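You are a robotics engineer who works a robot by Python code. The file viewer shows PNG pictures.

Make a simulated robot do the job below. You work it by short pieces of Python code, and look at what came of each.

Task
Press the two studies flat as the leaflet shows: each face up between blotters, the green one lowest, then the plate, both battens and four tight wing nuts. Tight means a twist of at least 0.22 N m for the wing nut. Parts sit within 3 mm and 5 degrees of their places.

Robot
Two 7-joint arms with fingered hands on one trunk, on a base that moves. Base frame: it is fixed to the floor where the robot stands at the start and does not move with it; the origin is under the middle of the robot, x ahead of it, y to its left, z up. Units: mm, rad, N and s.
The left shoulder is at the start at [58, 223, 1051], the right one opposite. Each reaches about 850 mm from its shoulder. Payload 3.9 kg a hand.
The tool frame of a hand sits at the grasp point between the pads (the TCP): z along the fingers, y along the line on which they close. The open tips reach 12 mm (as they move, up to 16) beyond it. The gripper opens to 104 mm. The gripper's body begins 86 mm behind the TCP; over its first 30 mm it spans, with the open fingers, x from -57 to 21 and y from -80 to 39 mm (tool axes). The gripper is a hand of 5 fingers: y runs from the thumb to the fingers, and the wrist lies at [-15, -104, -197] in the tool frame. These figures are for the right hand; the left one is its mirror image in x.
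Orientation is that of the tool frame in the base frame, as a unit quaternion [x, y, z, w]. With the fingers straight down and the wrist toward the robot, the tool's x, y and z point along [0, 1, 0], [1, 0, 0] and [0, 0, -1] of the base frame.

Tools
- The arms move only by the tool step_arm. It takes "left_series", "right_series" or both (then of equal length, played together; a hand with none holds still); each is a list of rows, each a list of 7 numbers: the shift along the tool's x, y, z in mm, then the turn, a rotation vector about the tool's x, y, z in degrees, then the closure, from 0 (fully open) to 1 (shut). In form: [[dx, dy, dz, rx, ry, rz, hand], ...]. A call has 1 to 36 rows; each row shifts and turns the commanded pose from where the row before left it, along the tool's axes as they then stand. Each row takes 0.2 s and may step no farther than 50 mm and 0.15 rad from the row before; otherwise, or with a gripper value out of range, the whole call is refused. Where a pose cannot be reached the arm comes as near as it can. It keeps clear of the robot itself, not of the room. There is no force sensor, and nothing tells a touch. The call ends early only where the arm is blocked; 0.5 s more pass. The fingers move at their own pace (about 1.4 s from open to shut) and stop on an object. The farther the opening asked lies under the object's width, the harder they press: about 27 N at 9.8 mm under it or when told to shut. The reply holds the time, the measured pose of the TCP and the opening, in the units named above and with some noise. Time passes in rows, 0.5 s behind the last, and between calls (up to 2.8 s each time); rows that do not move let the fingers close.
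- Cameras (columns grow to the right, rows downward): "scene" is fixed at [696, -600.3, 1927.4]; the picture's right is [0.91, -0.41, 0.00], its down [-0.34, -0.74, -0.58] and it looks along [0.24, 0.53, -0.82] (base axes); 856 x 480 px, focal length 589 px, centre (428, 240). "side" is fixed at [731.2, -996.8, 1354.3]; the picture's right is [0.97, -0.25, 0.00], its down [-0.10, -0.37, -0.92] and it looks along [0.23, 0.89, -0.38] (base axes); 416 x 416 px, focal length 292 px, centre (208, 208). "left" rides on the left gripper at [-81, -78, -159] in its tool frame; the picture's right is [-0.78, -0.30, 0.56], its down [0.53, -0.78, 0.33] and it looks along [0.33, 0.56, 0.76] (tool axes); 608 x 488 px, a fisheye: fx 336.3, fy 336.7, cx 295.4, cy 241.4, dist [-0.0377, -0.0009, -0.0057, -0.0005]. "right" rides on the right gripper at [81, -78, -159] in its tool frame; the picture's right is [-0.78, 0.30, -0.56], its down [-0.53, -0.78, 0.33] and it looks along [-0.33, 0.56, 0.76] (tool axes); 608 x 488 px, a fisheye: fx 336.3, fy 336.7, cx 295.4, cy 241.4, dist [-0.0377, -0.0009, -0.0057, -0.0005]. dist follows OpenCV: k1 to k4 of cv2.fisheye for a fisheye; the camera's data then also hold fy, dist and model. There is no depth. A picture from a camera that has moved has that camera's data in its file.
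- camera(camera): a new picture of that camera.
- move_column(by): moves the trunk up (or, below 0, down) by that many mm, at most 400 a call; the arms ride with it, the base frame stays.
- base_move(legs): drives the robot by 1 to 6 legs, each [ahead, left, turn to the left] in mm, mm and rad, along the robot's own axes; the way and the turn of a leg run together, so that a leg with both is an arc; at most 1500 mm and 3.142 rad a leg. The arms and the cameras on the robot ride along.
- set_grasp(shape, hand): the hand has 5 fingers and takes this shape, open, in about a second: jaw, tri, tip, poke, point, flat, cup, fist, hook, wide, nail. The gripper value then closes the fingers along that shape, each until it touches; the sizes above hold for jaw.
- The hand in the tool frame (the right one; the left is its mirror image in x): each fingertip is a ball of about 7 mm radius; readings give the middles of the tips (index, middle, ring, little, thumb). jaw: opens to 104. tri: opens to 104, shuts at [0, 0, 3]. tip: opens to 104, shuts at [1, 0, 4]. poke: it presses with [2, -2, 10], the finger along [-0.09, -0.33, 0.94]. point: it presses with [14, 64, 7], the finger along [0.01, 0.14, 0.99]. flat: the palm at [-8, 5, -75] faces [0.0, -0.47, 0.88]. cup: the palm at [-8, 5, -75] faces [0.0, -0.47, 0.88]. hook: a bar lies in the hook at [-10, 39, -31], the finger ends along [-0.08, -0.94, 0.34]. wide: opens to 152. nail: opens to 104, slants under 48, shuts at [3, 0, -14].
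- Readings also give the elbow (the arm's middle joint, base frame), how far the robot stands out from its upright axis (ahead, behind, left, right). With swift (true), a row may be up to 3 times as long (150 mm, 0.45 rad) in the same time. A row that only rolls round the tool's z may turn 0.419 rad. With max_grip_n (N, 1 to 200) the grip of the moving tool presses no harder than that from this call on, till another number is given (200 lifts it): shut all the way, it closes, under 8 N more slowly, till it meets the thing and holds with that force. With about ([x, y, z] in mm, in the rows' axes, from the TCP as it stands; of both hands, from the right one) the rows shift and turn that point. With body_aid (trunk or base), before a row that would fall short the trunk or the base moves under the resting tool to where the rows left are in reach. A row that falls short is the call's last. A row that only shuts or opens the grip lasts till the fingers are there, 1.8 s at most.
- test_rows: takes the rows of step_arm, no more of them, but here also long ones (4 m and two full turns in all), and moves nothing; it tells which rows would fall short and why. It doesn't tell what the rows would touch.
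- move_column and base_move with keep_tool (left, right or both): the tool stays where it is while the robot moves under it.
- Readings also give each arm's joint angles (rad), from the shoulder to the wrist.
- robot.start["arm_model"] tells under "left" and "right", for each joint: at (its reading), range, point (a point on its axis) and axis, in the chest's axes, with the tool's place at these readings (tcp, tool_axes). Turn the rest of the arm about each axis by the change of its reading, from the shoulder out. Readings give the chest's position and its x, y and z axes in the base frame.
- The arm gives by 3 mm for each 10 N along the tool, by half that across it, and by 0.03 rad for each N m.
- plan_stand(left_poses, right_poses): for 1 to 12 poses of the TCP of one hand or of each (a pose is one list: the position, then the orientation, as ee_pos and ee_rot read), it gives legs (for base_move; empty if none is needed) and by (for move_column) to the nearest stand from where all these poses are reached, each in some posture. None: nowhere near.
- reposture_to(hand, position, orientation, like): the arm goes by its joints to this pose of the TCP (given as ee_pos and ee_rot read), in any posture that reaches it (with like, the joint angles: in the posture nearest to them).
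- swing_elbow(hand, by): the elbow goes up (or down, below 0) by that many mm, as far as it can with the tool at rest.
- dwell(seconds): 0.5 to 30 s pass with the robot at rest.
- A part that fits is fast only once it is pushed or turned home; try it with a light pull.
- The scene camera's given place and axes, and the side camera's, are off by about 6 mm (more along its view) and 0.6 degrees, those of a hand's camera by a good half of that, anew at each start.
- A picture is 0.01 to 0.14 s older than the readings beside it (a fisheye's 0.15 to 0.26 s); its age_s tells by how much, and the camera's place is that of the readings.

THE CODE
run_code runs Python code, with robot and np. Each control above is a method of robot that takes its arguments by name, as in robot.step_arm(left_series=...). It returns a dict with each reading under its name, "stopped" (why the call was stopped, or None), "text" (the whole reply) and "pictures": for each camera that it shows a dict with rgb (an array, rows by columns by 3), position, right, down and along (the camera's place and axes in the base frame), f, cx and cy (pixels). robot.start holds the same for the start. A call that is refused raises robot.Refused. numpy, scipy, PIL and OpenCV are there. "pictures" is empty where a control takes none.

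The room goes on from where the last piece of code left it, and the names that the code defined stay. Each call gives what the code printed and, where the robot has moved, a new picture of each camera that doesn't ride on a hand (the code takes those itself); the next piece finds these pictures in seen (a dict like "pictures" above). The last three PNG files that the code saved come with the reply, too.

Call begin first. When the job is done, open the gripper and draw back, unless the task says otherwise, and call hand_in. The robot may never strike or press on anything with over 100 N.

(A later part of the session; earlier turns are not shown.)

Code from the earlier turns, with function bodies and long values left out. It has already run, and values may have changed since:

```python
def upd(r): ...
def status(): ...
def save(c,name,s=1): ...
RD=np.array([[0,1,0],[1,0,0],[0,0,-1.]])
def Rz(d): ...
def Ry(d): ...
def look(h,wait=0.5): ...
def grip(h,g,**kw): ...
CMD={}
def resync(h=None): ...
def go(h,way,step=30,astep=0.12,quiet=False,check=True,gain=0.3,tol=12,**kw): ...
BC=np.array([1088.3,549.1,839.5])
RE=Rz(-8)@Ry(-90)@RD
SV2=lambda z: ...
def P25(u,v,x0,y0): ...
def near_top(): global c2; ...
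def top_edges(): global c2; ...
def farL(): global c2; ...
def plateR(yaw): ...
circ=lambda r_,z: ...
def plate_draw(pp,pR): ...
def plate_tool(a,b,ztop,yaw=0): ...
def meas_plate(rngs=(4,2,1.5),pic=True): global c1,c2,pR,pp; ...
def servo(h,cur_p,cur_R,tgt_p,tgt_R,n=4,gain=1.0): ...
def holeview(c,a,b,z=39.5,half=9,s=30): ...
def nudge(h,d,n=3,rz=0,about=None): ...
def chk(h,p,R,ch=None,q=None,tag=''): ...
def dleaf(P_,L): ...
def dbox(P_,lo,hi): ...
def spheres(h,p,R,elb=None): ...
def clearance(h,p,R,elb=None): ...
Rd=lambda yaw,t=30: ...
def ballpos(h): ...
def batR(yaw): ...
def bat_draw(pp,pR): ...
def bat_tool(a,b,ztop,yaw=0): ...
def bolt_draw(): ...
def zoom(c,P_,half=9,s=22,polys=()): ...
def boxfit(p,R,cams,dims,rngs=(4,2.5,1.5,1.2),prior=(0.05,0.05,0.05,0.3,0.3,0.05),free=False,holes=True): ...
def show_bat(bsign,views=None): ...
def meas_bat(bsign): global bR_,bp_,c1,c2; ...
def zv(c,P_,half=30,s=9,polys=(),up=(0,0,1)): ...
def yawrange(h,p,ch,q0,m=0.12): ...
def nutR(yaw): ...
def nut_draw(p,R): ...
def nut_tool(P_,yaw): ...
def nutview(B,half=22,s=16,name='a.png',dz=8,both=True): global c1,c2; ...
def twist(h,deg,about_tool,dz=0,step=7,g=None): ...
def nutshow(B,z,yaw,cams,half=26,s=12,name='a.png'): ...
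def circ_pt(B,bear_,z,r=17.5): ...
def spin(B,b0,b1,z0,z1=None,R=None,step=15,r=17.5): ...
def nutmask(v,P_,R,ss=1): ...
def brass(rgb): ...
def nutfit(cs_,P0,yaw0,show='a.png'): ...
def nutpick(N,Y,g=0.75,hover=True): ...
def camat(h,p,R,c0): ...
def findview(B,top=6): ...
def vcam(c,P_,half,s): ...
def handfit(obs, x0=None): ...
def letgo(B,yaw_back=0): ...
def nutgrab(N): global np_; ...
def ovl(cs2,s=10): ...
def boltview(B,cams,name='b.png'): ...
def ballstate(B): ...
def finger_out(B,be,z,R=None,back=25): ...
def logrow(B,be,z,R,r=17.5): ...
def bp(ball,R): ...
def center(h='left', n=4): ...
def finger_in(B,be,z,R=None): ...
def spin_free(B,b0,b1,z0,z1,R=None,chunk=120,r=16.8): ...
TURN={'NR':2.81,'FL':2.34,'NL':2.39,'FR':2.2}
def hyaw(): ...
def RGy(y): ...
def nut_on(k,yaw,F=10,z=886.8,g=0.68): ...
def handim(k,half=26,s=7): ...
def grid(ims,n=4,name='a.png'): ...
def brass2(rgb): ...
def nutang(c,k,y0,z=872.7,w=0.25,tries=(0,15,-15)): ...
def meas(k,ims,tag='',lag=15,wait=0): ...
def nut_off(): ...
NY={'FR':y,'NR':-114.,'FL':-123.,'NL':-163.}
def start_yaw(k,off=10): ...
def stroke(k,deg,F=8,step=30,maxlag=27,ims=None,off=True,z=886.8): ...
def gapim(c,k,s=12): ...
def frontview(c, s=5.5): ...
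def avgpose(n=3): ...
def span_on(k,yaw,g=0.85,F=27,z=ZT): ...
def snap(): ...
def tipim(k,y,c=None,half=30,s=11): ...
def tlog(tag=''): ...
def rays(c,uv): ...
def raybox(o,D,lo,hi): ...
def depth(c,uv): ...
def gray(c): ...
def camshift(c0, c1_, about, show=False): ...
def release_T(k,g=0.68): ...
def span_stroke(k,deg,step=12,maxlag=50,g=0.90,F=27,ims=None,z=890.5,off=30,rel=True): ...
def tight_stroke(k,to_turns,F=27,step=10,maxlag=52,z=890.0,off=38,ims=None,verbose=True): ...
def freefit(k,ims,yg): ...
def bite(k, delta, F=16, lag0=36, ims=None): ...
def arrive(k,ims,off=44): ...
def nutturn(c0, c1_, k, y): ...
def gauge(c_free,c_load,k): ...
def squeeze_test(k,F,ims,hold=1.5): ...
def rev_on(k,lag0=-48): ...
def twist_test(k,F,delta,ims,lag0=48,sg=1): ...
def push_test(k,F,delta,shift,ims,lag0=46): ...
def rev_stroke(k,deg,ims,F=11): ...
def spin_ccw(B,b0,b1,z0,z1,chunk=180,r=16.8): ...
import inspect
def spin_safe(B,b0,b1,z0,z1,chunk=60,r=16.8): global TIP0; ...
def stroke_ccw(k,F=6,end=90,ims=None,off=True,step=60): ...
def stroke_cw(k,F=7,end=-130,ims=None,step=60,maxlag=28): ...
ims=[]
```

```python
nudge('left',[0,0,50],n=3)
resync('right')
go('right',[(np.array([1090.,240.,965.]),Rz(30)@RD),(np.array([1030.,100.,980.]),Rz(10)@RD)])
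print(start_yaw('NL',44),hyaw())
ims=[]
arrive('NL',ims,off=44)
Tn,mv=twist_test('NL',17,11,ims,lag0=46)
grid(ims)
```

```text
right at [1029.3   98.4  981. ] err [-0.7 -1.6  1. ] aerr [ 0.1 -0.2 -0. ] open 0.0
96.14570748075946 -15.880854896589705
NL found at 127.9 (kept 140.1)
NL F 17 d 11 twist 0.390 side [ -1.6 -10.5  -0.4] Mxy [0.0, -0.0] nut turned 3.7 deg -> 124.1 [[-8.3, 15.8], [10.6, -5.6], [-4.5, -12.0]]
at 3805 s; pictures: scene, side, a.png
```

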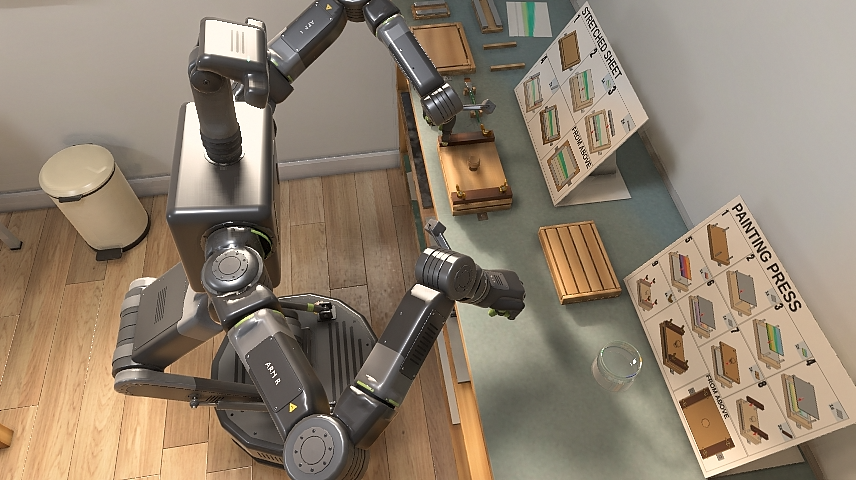

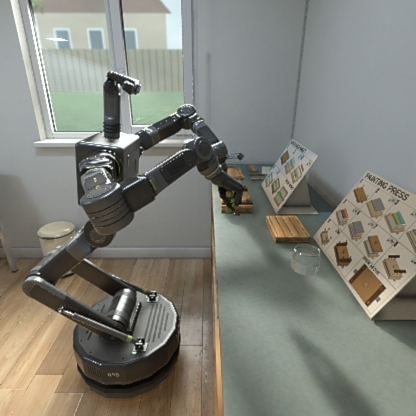

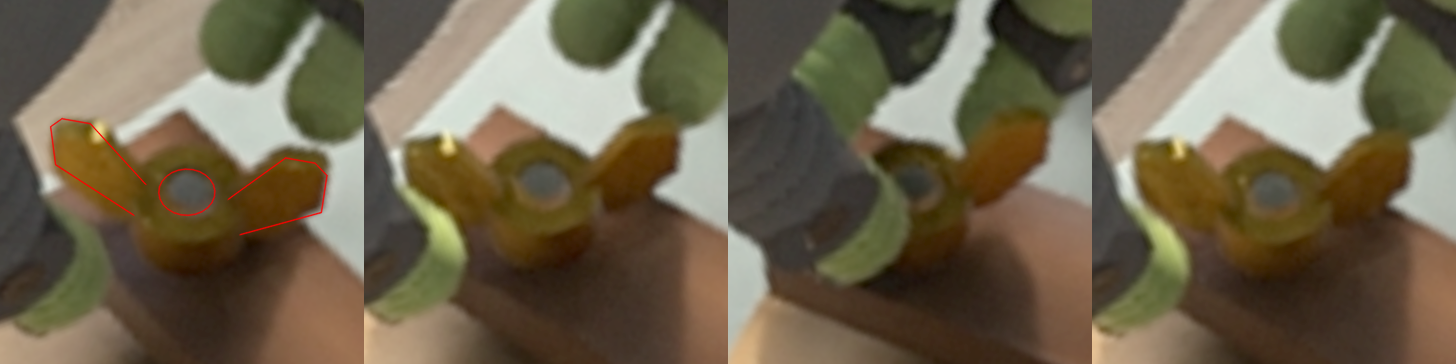

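```python
ims=[]
for i in range(2):
    Tn,mv=push_test('NL',17,14,1.2,ims)
    if Tn>0.45 or mv<1.5: break
print(TURN['NL'],NY['NL'])
grid(ims)
```

```text
NL F 17 d 14 sh 1.2 twist 0.373 side [ 0.4 -2.8  2.1] Mxy [0.01, 0.02] nut turned 11.5 deg -> 116.3 [[-8.6, 14.5], [9.2, -5.5], [-2.4, -13.1]]
NL F 17 d 14 sh 1.2 twist 0.483 side [-9.8 -0.4 -0.8] Mxy [0.05, 0.02] nut turned 4.0 deg -> 118.9 [[-7.6, 15.1], [9.8, -5.7], [-4.9, -12.7]]
4.635568135771087 118.92138692008876
at 3826 s; pictures: scene, side, a.png
```

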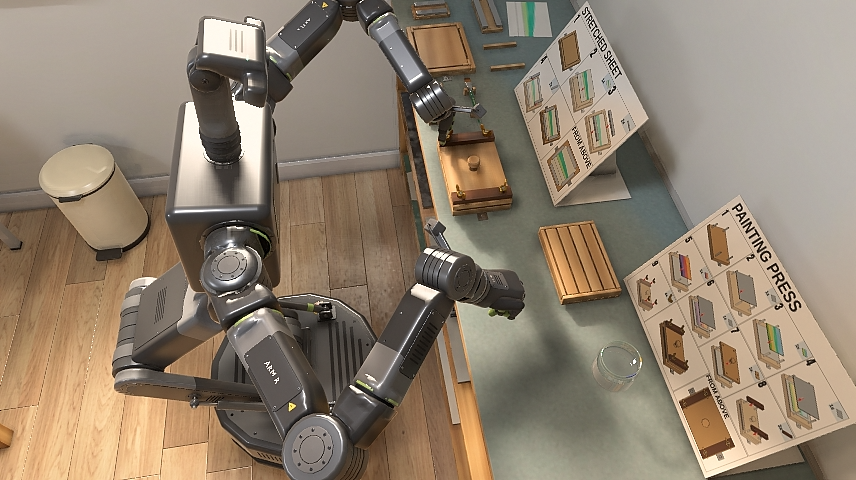

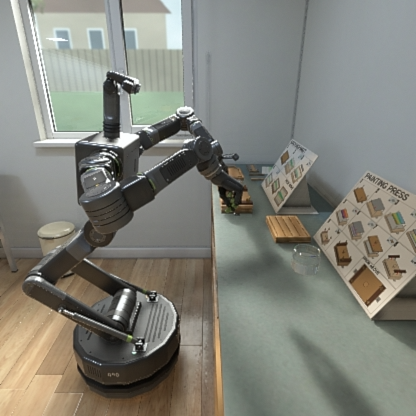

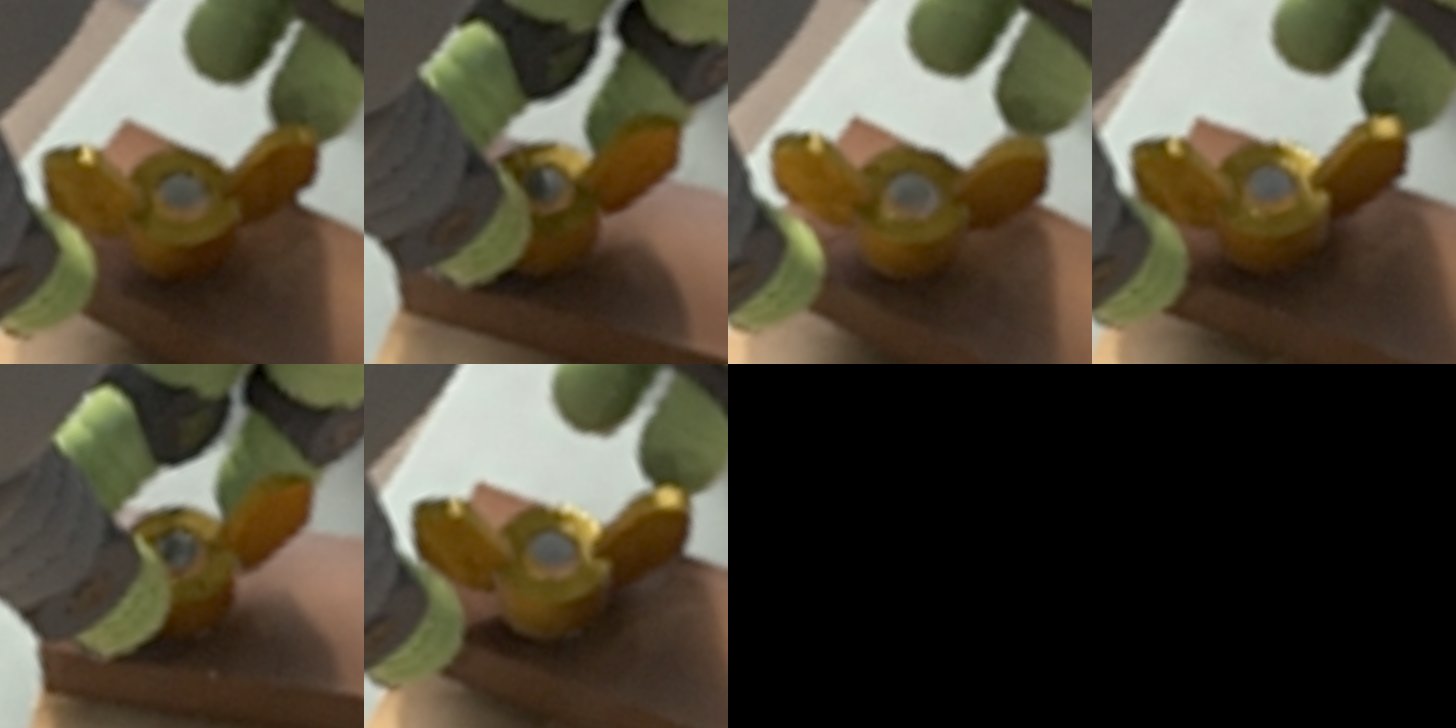

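```python
nudge('left',[0,0,50],n=3)
ims=[]
print(start_yaw('FR',44))
arrive('FR',ims,off=44)
Tn,mv=twist_test('FR',17,11,ims,lag0=46)
if mv>2 and Tn<0.42: Tn,mv=push_test('FR',17,14,1.2,ims)
nudge('left',[0,0,50],n=3)
print(start_yaw('FL',44))
arrive('FL',ims,off=44)
Tn,mv=twist_test('FL',17,11,ims,lag0=46)
if mv>2 and Tn<0.42: Tn,mv=push_test('FL',17,14,1.2,ims)
print(TURN,NY)
grid(ims)
```

```text
-75.73511750542693
FR found at -32.7 (kept -31.7)
FR F 17 d 11 twist 0.559 side [ 9.7 21.   1.5] Mxy [0.03, -0.04] nut turned 0.2 deg -> -32.9 [[-6.2, 15.9], [8.5, -3.0], [-4.7, -10.7]]
-12.586694458980475
FL found at 30.0 (kept 31.4)
FL F 17 d 11 twist 0.448 side [-4.5  8.9  1.6] Mxy [0.03, 0.03] nut turned 2.0 deg -> 28.0 [[-8.3, 15.4], [9.3, -3.7], [-4.7, -10.3]]
{'NR': np.float64(4.650794132384218), 'FL': np.float64(4.642905747558573), 'NL': np.float64(4.635568135771087), 'FR': np.float64(4.644876525067243)} {'FR': np.float64(-32.93897252627662), 'NR': 21.273660362876075, 'FL': np.float64(27.953930878914107), 'NL': 118.92138692008876}
at 3862 s; pictures: scene, side, a.png
```

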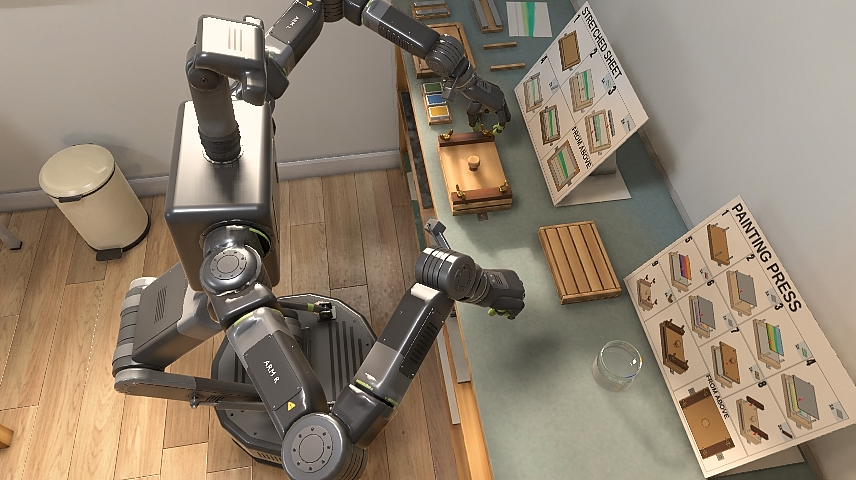

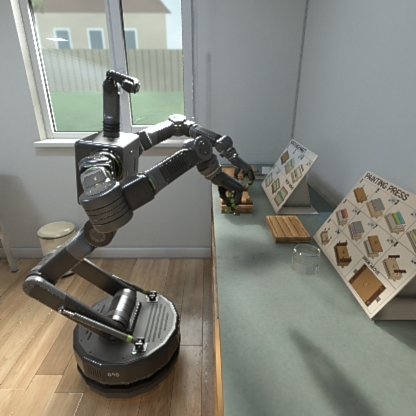

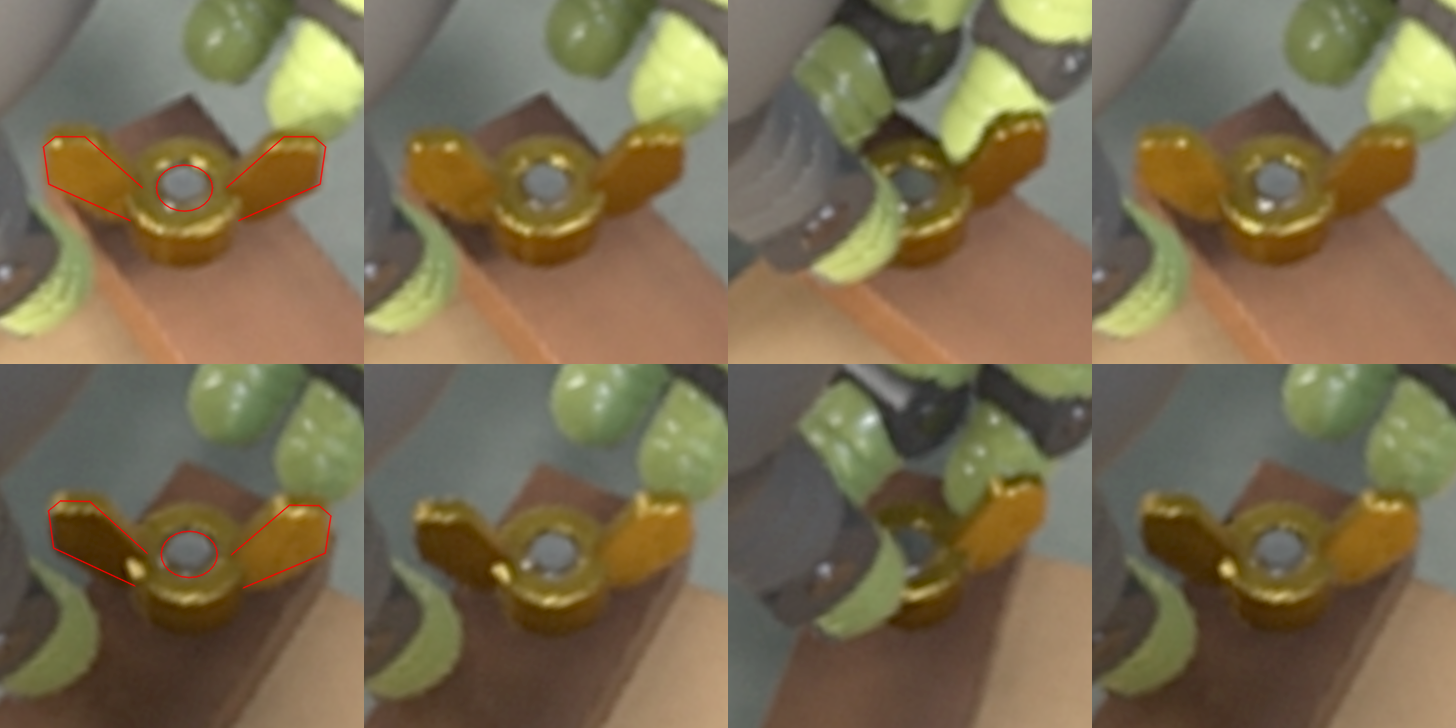

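```python
nudge('left',[0,0,50],n=3)
ims=[]
arrive('NR',ims,off=44)
Tn,mv=twist_test('NR',17,9,ims,lag0=46)
if mv>2 and Tn<0.40: Tn,mv=push_test('NR',17,14,1.2,ims)
nudge('left',[0,0,50],n=3)
arrive('NL',ims,off=44)
Tn,mv=twist_test('NL',17,9,ims,lag0=46)
nudge('left',[0,0,50],n=3)
print(TURN,NY)
grid(ims)
```

```text
NR found at 23.7 (kept 21.3)
NR F 17 d 9 twist 0.458 side [ 2.  15.1 -0.2] Mxy [0.03, 0.01] nut turned 0.2 deg -> 23.5 [[-8.1, 15.8], [9.3, -0.7], [-2.2, -8.5]]
NL found at 113.7 (kept 118.9)
NL F 17 d 9 twist 0.365 side [-0.4 -2.4 -0.3] Mxy [0.02, 0.04] nut turned -0.5 deg -> 114.2 [[-7.7, 14.3], [11.1, -5.8], [-5.1, -11.9]]
{'NR': np.float64(4.644695048950862), 'FL': np.float64(4.642905747558573), 'NL': np.float64(4.648647273210807), 'FR': np.float64(4.644876525067243)} {'FR': np.float64(-32.93897252627662), 'NR': np.float64(23.469330398884328), 'FL': np.float64(27.953930878914107), 'NL': np.float64(114.21289744178954)}
at 3900 s; pictures: scene, side, a.png
```

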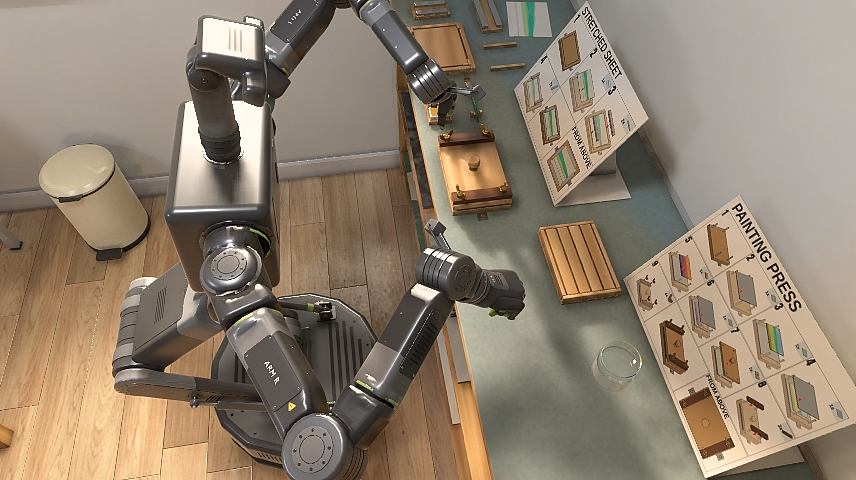

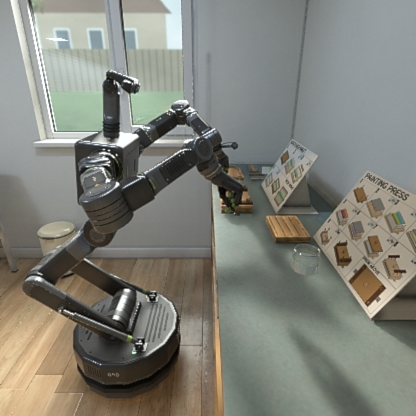

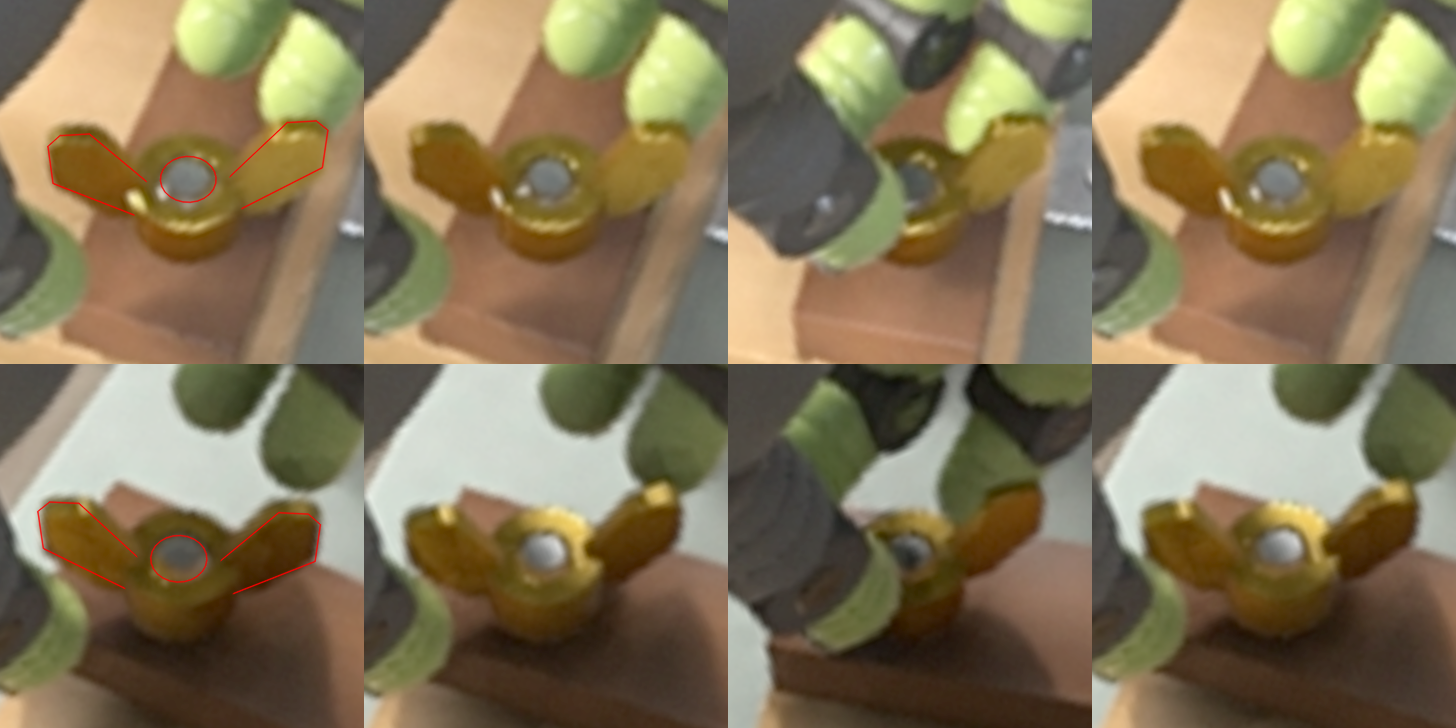

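```python
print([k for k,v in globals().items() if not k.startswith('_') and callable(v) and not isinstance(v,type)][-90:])
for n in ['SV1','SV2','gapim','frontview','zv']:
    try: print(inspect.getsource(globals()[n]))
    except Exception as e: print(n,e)
p,R=CMD['left']
go('left',[(p+[0,0,25],R),(np.array([1130.,600.,985.]),RGy(0))],gain=0)
cl=look('left',0.6)
save(np.ascontiguousarray(cl['rgb']) if isinstance(cl,dict) and 'rgb' in cl else zv(cl,BC,half=140,s=3),'b.png')
save(zv(cl,BC+[0,0,25],half=140,s=4),'a.png')
```

```text
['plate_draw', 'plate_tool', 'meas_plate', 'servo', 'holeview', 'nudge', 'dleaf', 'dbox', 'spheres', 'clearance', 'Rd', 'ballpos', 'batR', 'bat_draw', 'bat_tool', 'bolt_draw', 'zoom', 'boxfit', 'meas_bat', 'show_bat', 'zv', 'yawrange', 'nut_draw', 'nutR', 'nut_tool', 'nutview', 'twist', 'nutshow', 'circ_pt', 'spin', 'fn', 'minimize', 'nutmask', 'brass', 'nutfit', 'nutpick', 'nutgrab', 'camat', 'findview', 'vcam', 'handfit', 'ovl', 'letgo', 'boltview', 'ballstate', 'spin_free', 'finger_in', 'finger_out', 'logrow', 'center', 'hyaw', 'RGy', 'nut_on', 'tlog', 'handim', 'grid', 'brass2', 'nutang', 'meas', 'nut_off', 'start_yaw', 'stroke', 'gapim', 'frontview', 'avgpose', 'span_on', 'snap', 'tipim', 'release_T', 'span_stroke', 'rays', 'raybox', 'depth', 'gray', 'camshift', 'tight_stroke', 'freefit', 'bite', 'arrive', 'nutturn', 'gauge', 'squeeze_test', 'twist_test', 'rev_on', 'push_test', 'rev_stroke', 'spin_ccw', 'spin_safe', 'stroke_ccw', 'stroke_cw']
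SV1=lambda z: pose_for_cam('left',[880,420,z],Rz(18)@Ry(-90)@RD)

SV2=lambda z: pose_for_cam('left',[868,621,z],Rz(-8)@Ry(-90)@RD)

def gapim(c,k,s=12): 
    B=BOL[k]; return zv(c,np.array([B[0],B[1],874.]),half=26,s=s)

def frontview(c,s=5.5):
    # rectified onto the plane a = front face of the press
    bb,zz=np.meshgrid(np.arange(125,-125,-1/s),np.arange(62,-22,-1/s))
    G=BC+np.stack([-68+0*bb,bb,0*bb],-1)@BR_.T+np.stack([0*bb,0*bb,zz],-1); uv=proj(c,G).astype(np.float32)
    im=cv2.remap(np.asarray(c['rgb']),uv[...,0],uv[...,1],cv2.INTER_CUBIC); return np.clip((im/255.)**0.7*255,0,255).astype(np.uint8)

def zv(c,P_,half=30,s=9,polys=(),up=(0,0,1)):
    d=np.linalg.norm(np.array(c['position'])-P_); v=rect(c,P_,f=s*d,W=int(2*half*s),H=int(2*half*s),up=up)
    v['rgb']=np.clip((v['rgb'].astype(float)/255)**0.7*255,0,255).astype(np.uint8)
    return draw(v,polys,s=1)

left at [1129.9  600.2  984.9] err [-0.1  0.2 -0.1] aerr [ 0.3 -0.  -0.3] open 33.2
at 3904 s; pictures: scene, side, b.png, a.png
```

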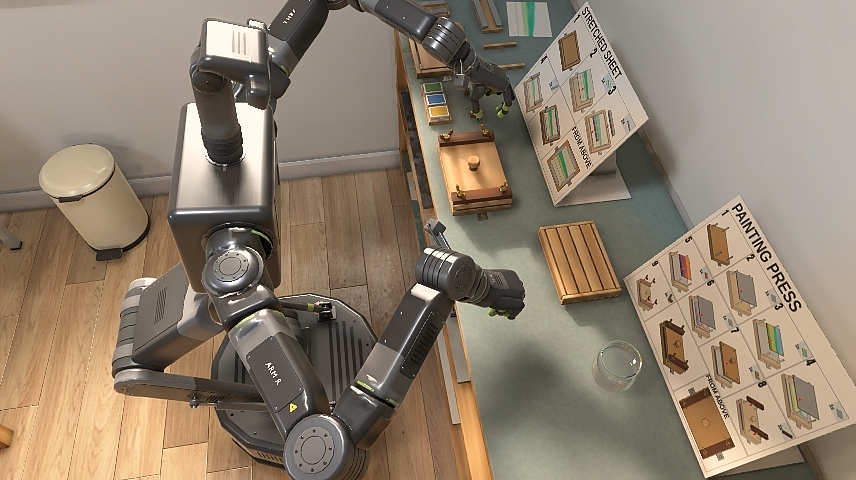

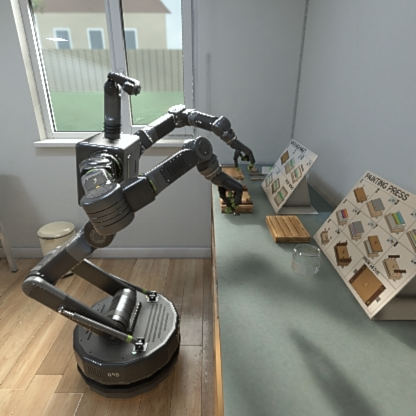

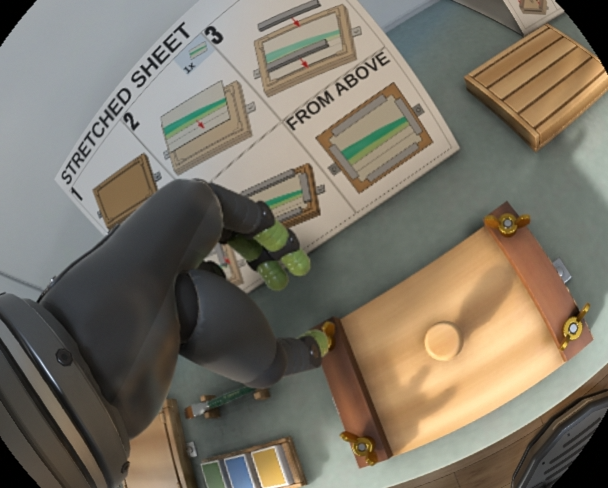

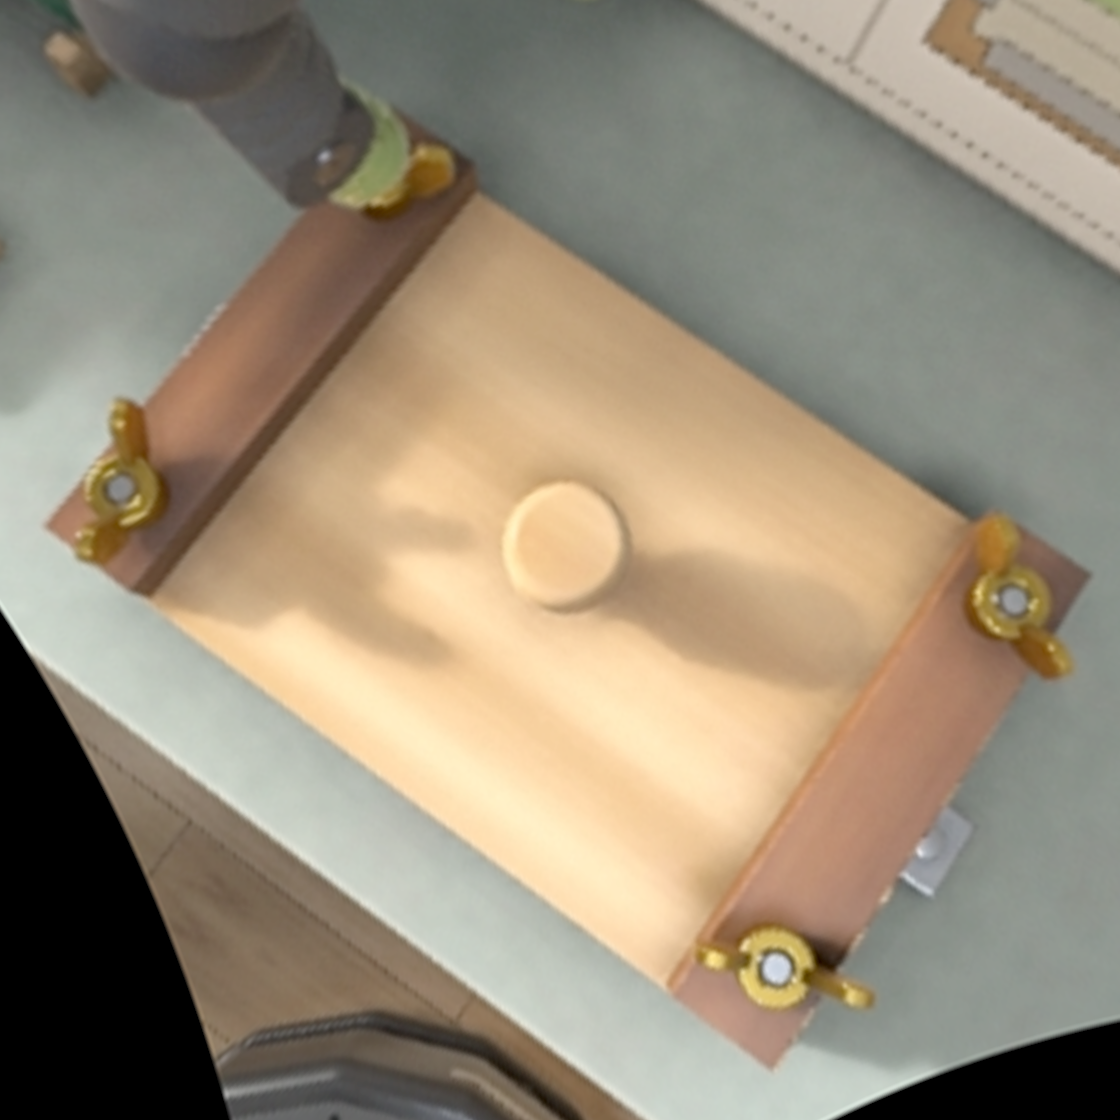

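```python
resync('right')
go('right',[(np.array([1010.,30.,985.]),Rz(5)@RD)])
go('left',[(np.array([1100.,680.,985.]),RD)],gain=0)
r=upd(robot.move_column(by=90)); print(r.get('stopped')); resync(); status()
print(RE)
```

```text
right at [1009.9   30.3  983.7] err [-0.1  0.3 -1.3] aerr [ 0.2 -0.1  0.3] open 0.0
left at [1100.4  676.5  985.2] err [ 0.4 -3.5  0.2] aerr [ 0.  -0.2 -0.2] open 33.2
None
t 3908.8 robotT [553.1 379. ] hd -0.004 chest [ 534.4  376.9 1180.8] pitch 2.1 travel [-297.0, 94.0]
left [1099.7  680.7 1075.5] y [1.0, -0.005, -0.001] z [-0.001, -0.002, -1.0] open 33.2 tri q [1.52, 1.0, -1.17, 1.72, 1.17, -1.4, 0.67] elb [ 763.7  866.7 1173.2]
right [1011.1   30.6 1073.9] y [0.996, 0.085, -0.003] z [-0.003, 0.002, -1.0] open 0.0 tri q [1.24, 1.27, -0.82, 1.99, -1.86, 1.43, -2.59] elb [ 677.6 -151.1 1152.7]
[[ 0.1  0.   1. ]
 [ 1.  -0.  -0.1]
 [ 0.   1.  -0. ]]
at 3909 s; pictures: scene, side
```

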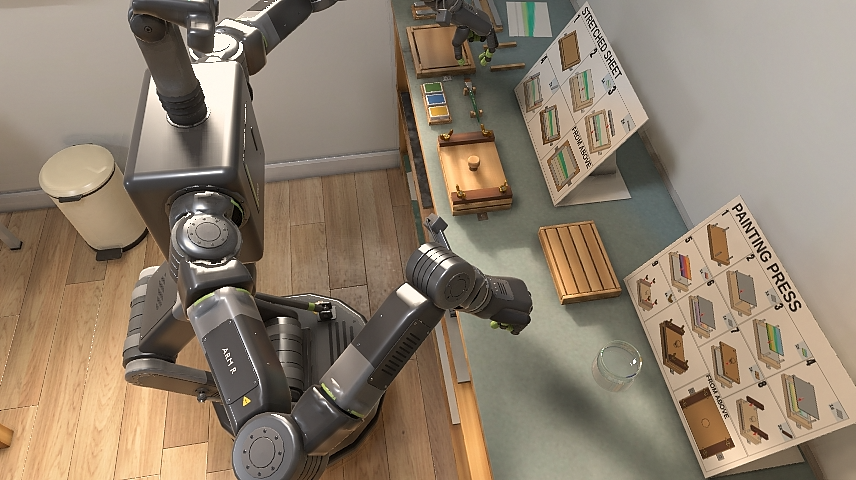

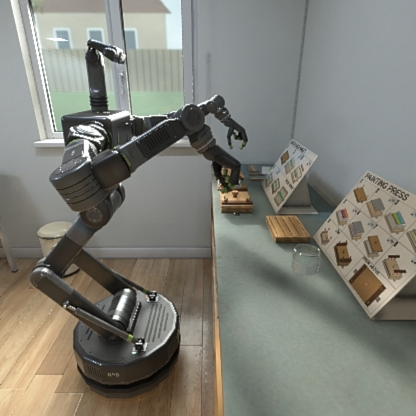

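```python
go('left',[(np.array([1040.,700.,1040.]),Ry(-45)@RD),(SV2(880)[0]+[0,20,40],RE)],gain=0)
print(SV2(880)[0])
go('left',[SV2(878)],gain=0)
c=look('left',0.8)
fv=frontview(c); g_=np.hstack([gapim(c,'NL'),gapim(c,'NR')])
save(fv,'a.png'); save(g_,'b.png')
```

```text
left at [1032.4  696.4  995.7] err [-0.6 -1.2 -0.5] aerr [ 0.1 -0.2 -0.2] open 33.2
[1033.   677.7  956.2]
left at [1032.5  677.9  953.9] err [-0.5  0.2 -0.3] aerr [ 0.1 -0.1 -0. ] open 33.2
at 3914 s; pictures: scene, side, a.png, b.png
```

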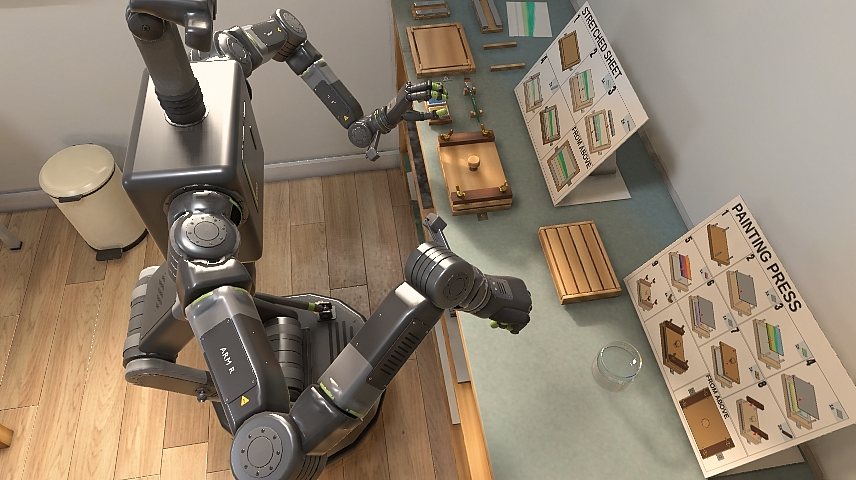

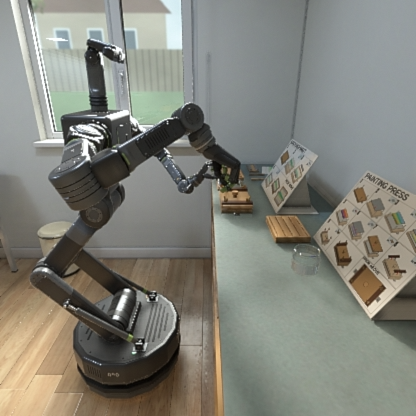

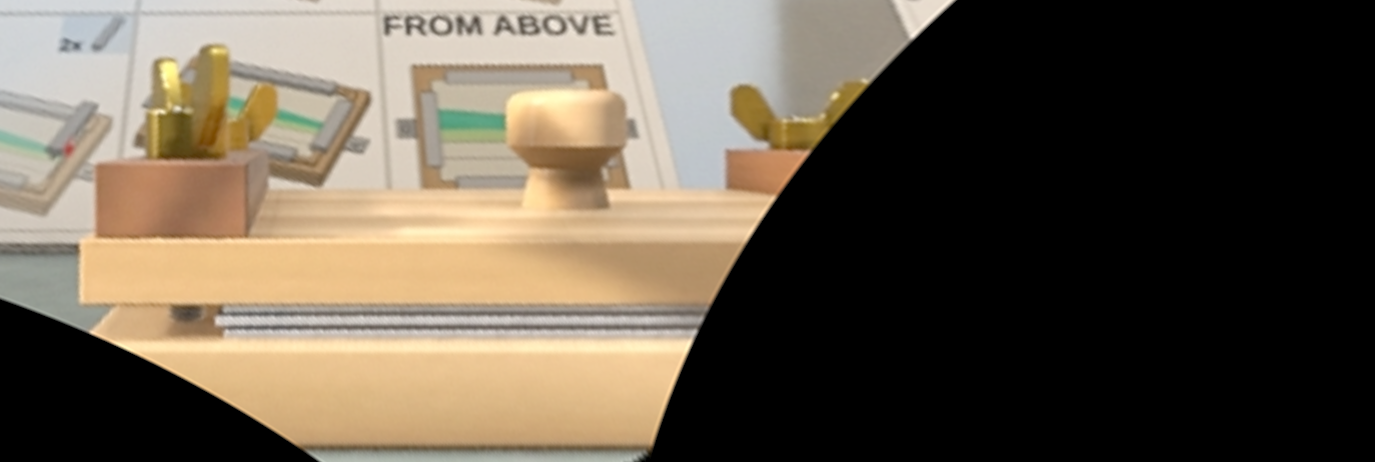

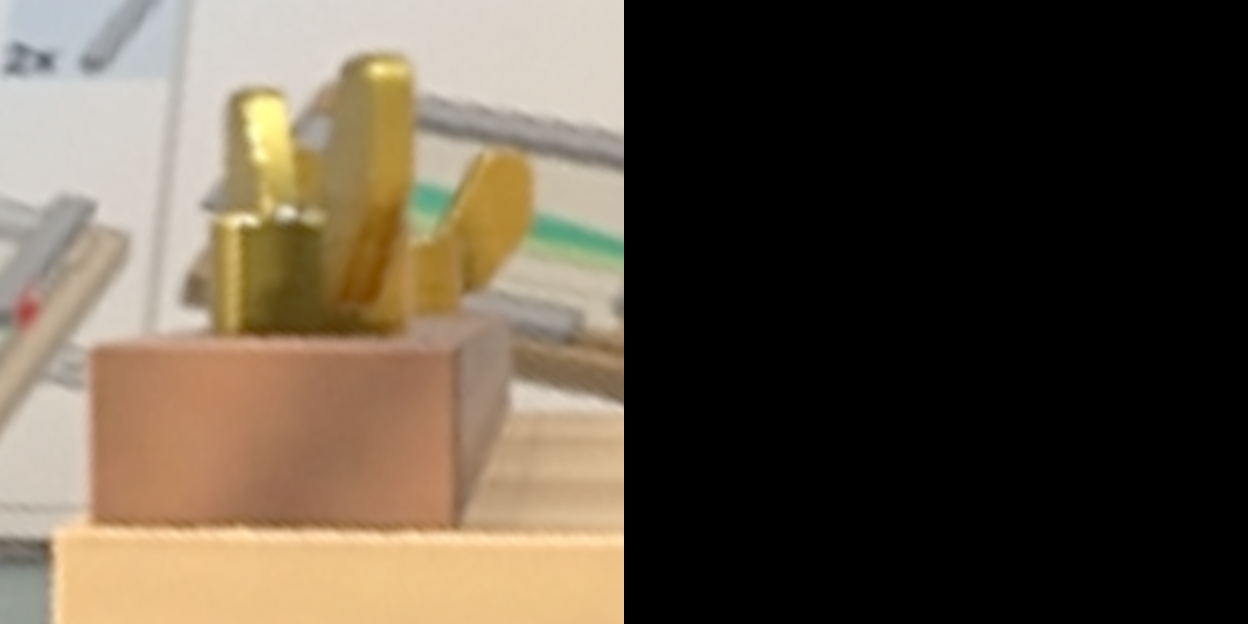

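```python
go('left',[(SV2(880)[0]+[0,20,40],RE),(np.array([1040.,700.,1040.]),Ry(-45)@RD),(np.array([1070.,690.,1078.]),RD)],gain=0)
grip('left',0.0,max_grip_n=200); grip('right',0.0)
upd(robot.dwell(seconds=5)); status()
cl=look('left',0)
save(zv(cl,BC+[0,0,25],half=140,s=3.5),'a.png')
```

```text
left at [1072.6  690.5 1077.9] err [ 2.6  0.5 -0.1] aerr [ 0.  -0.2  0.2] open 33.2
t 3934.7 robotT [553.1 379. ] hd -0.004 chest [ 533.9  376.3 1183.4] pitch 1.9 travel [-297.0, 94.0]
left [1072.3  690.5 1078.2] y [1.0, 0.004, 0.003] z [0.003, 0.0, -1.0] open 97.8 tri q [1.47, 1.08, -1.1, 1.83, 1.17, -1.44, 0.7] elb [ 739.4  882.5 1170.5]
right [1012.    30.3 1074.8] y [0.996, 0.085, -0.003] z [-0.003, 0.002, -1.0] open 97.2 tri q [1.24, 1.28, -0.84, 1.99, -1.86, 1.41, -2.58] elb [ 679.1 -152.9 1153.4]
at 3935 s; pictures: scene, side, a.png
```

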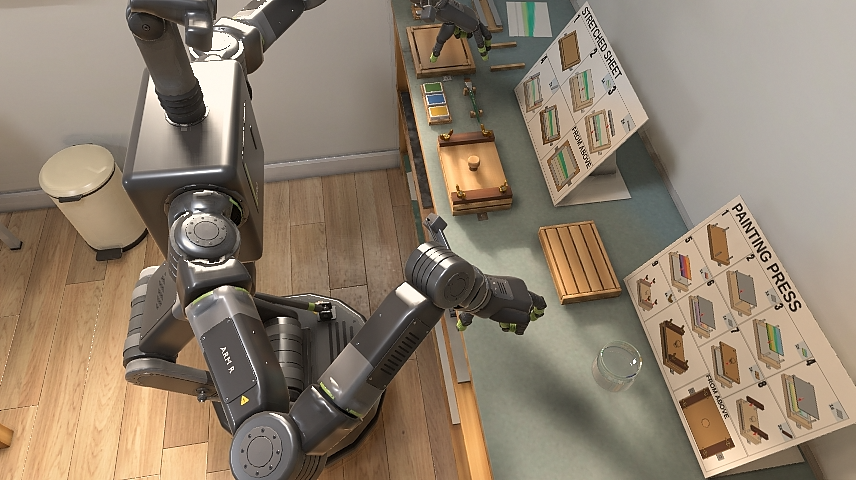

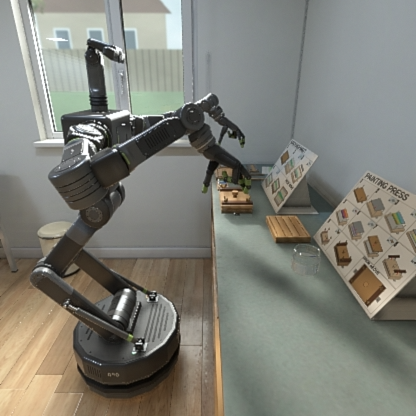

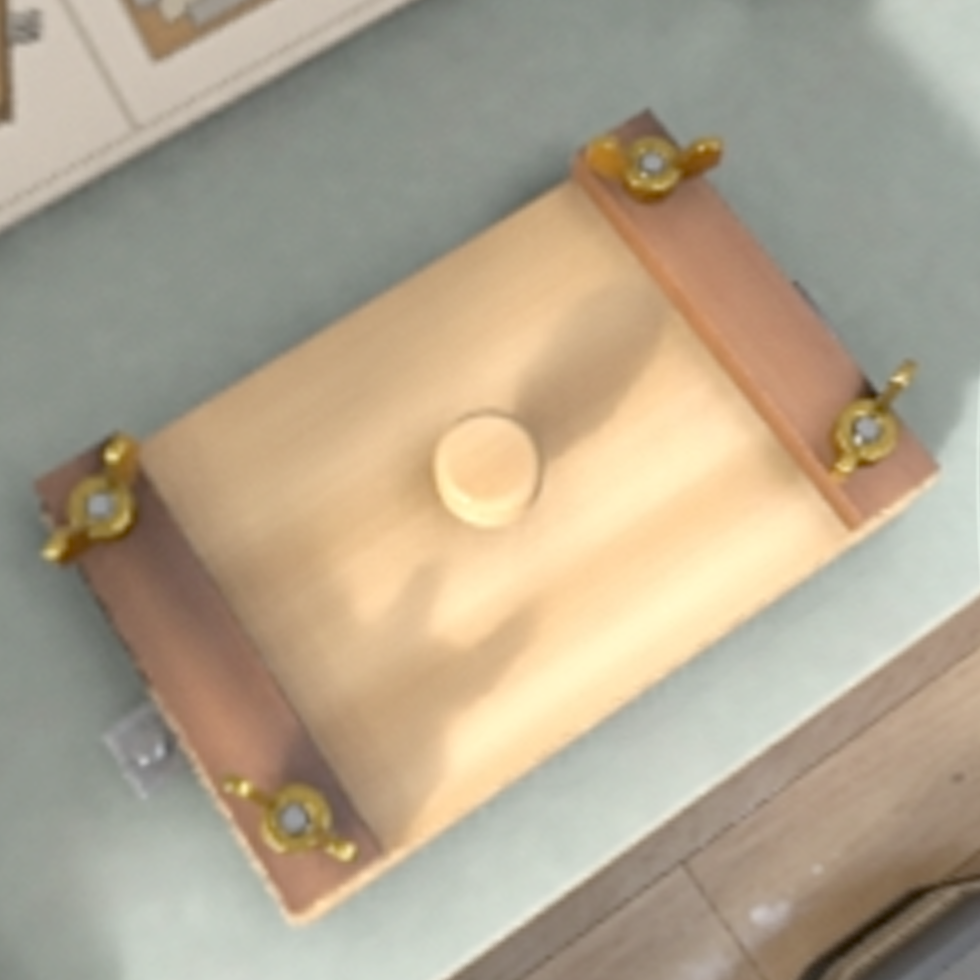

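Request:
hand_in()

```text
Handed in.
```

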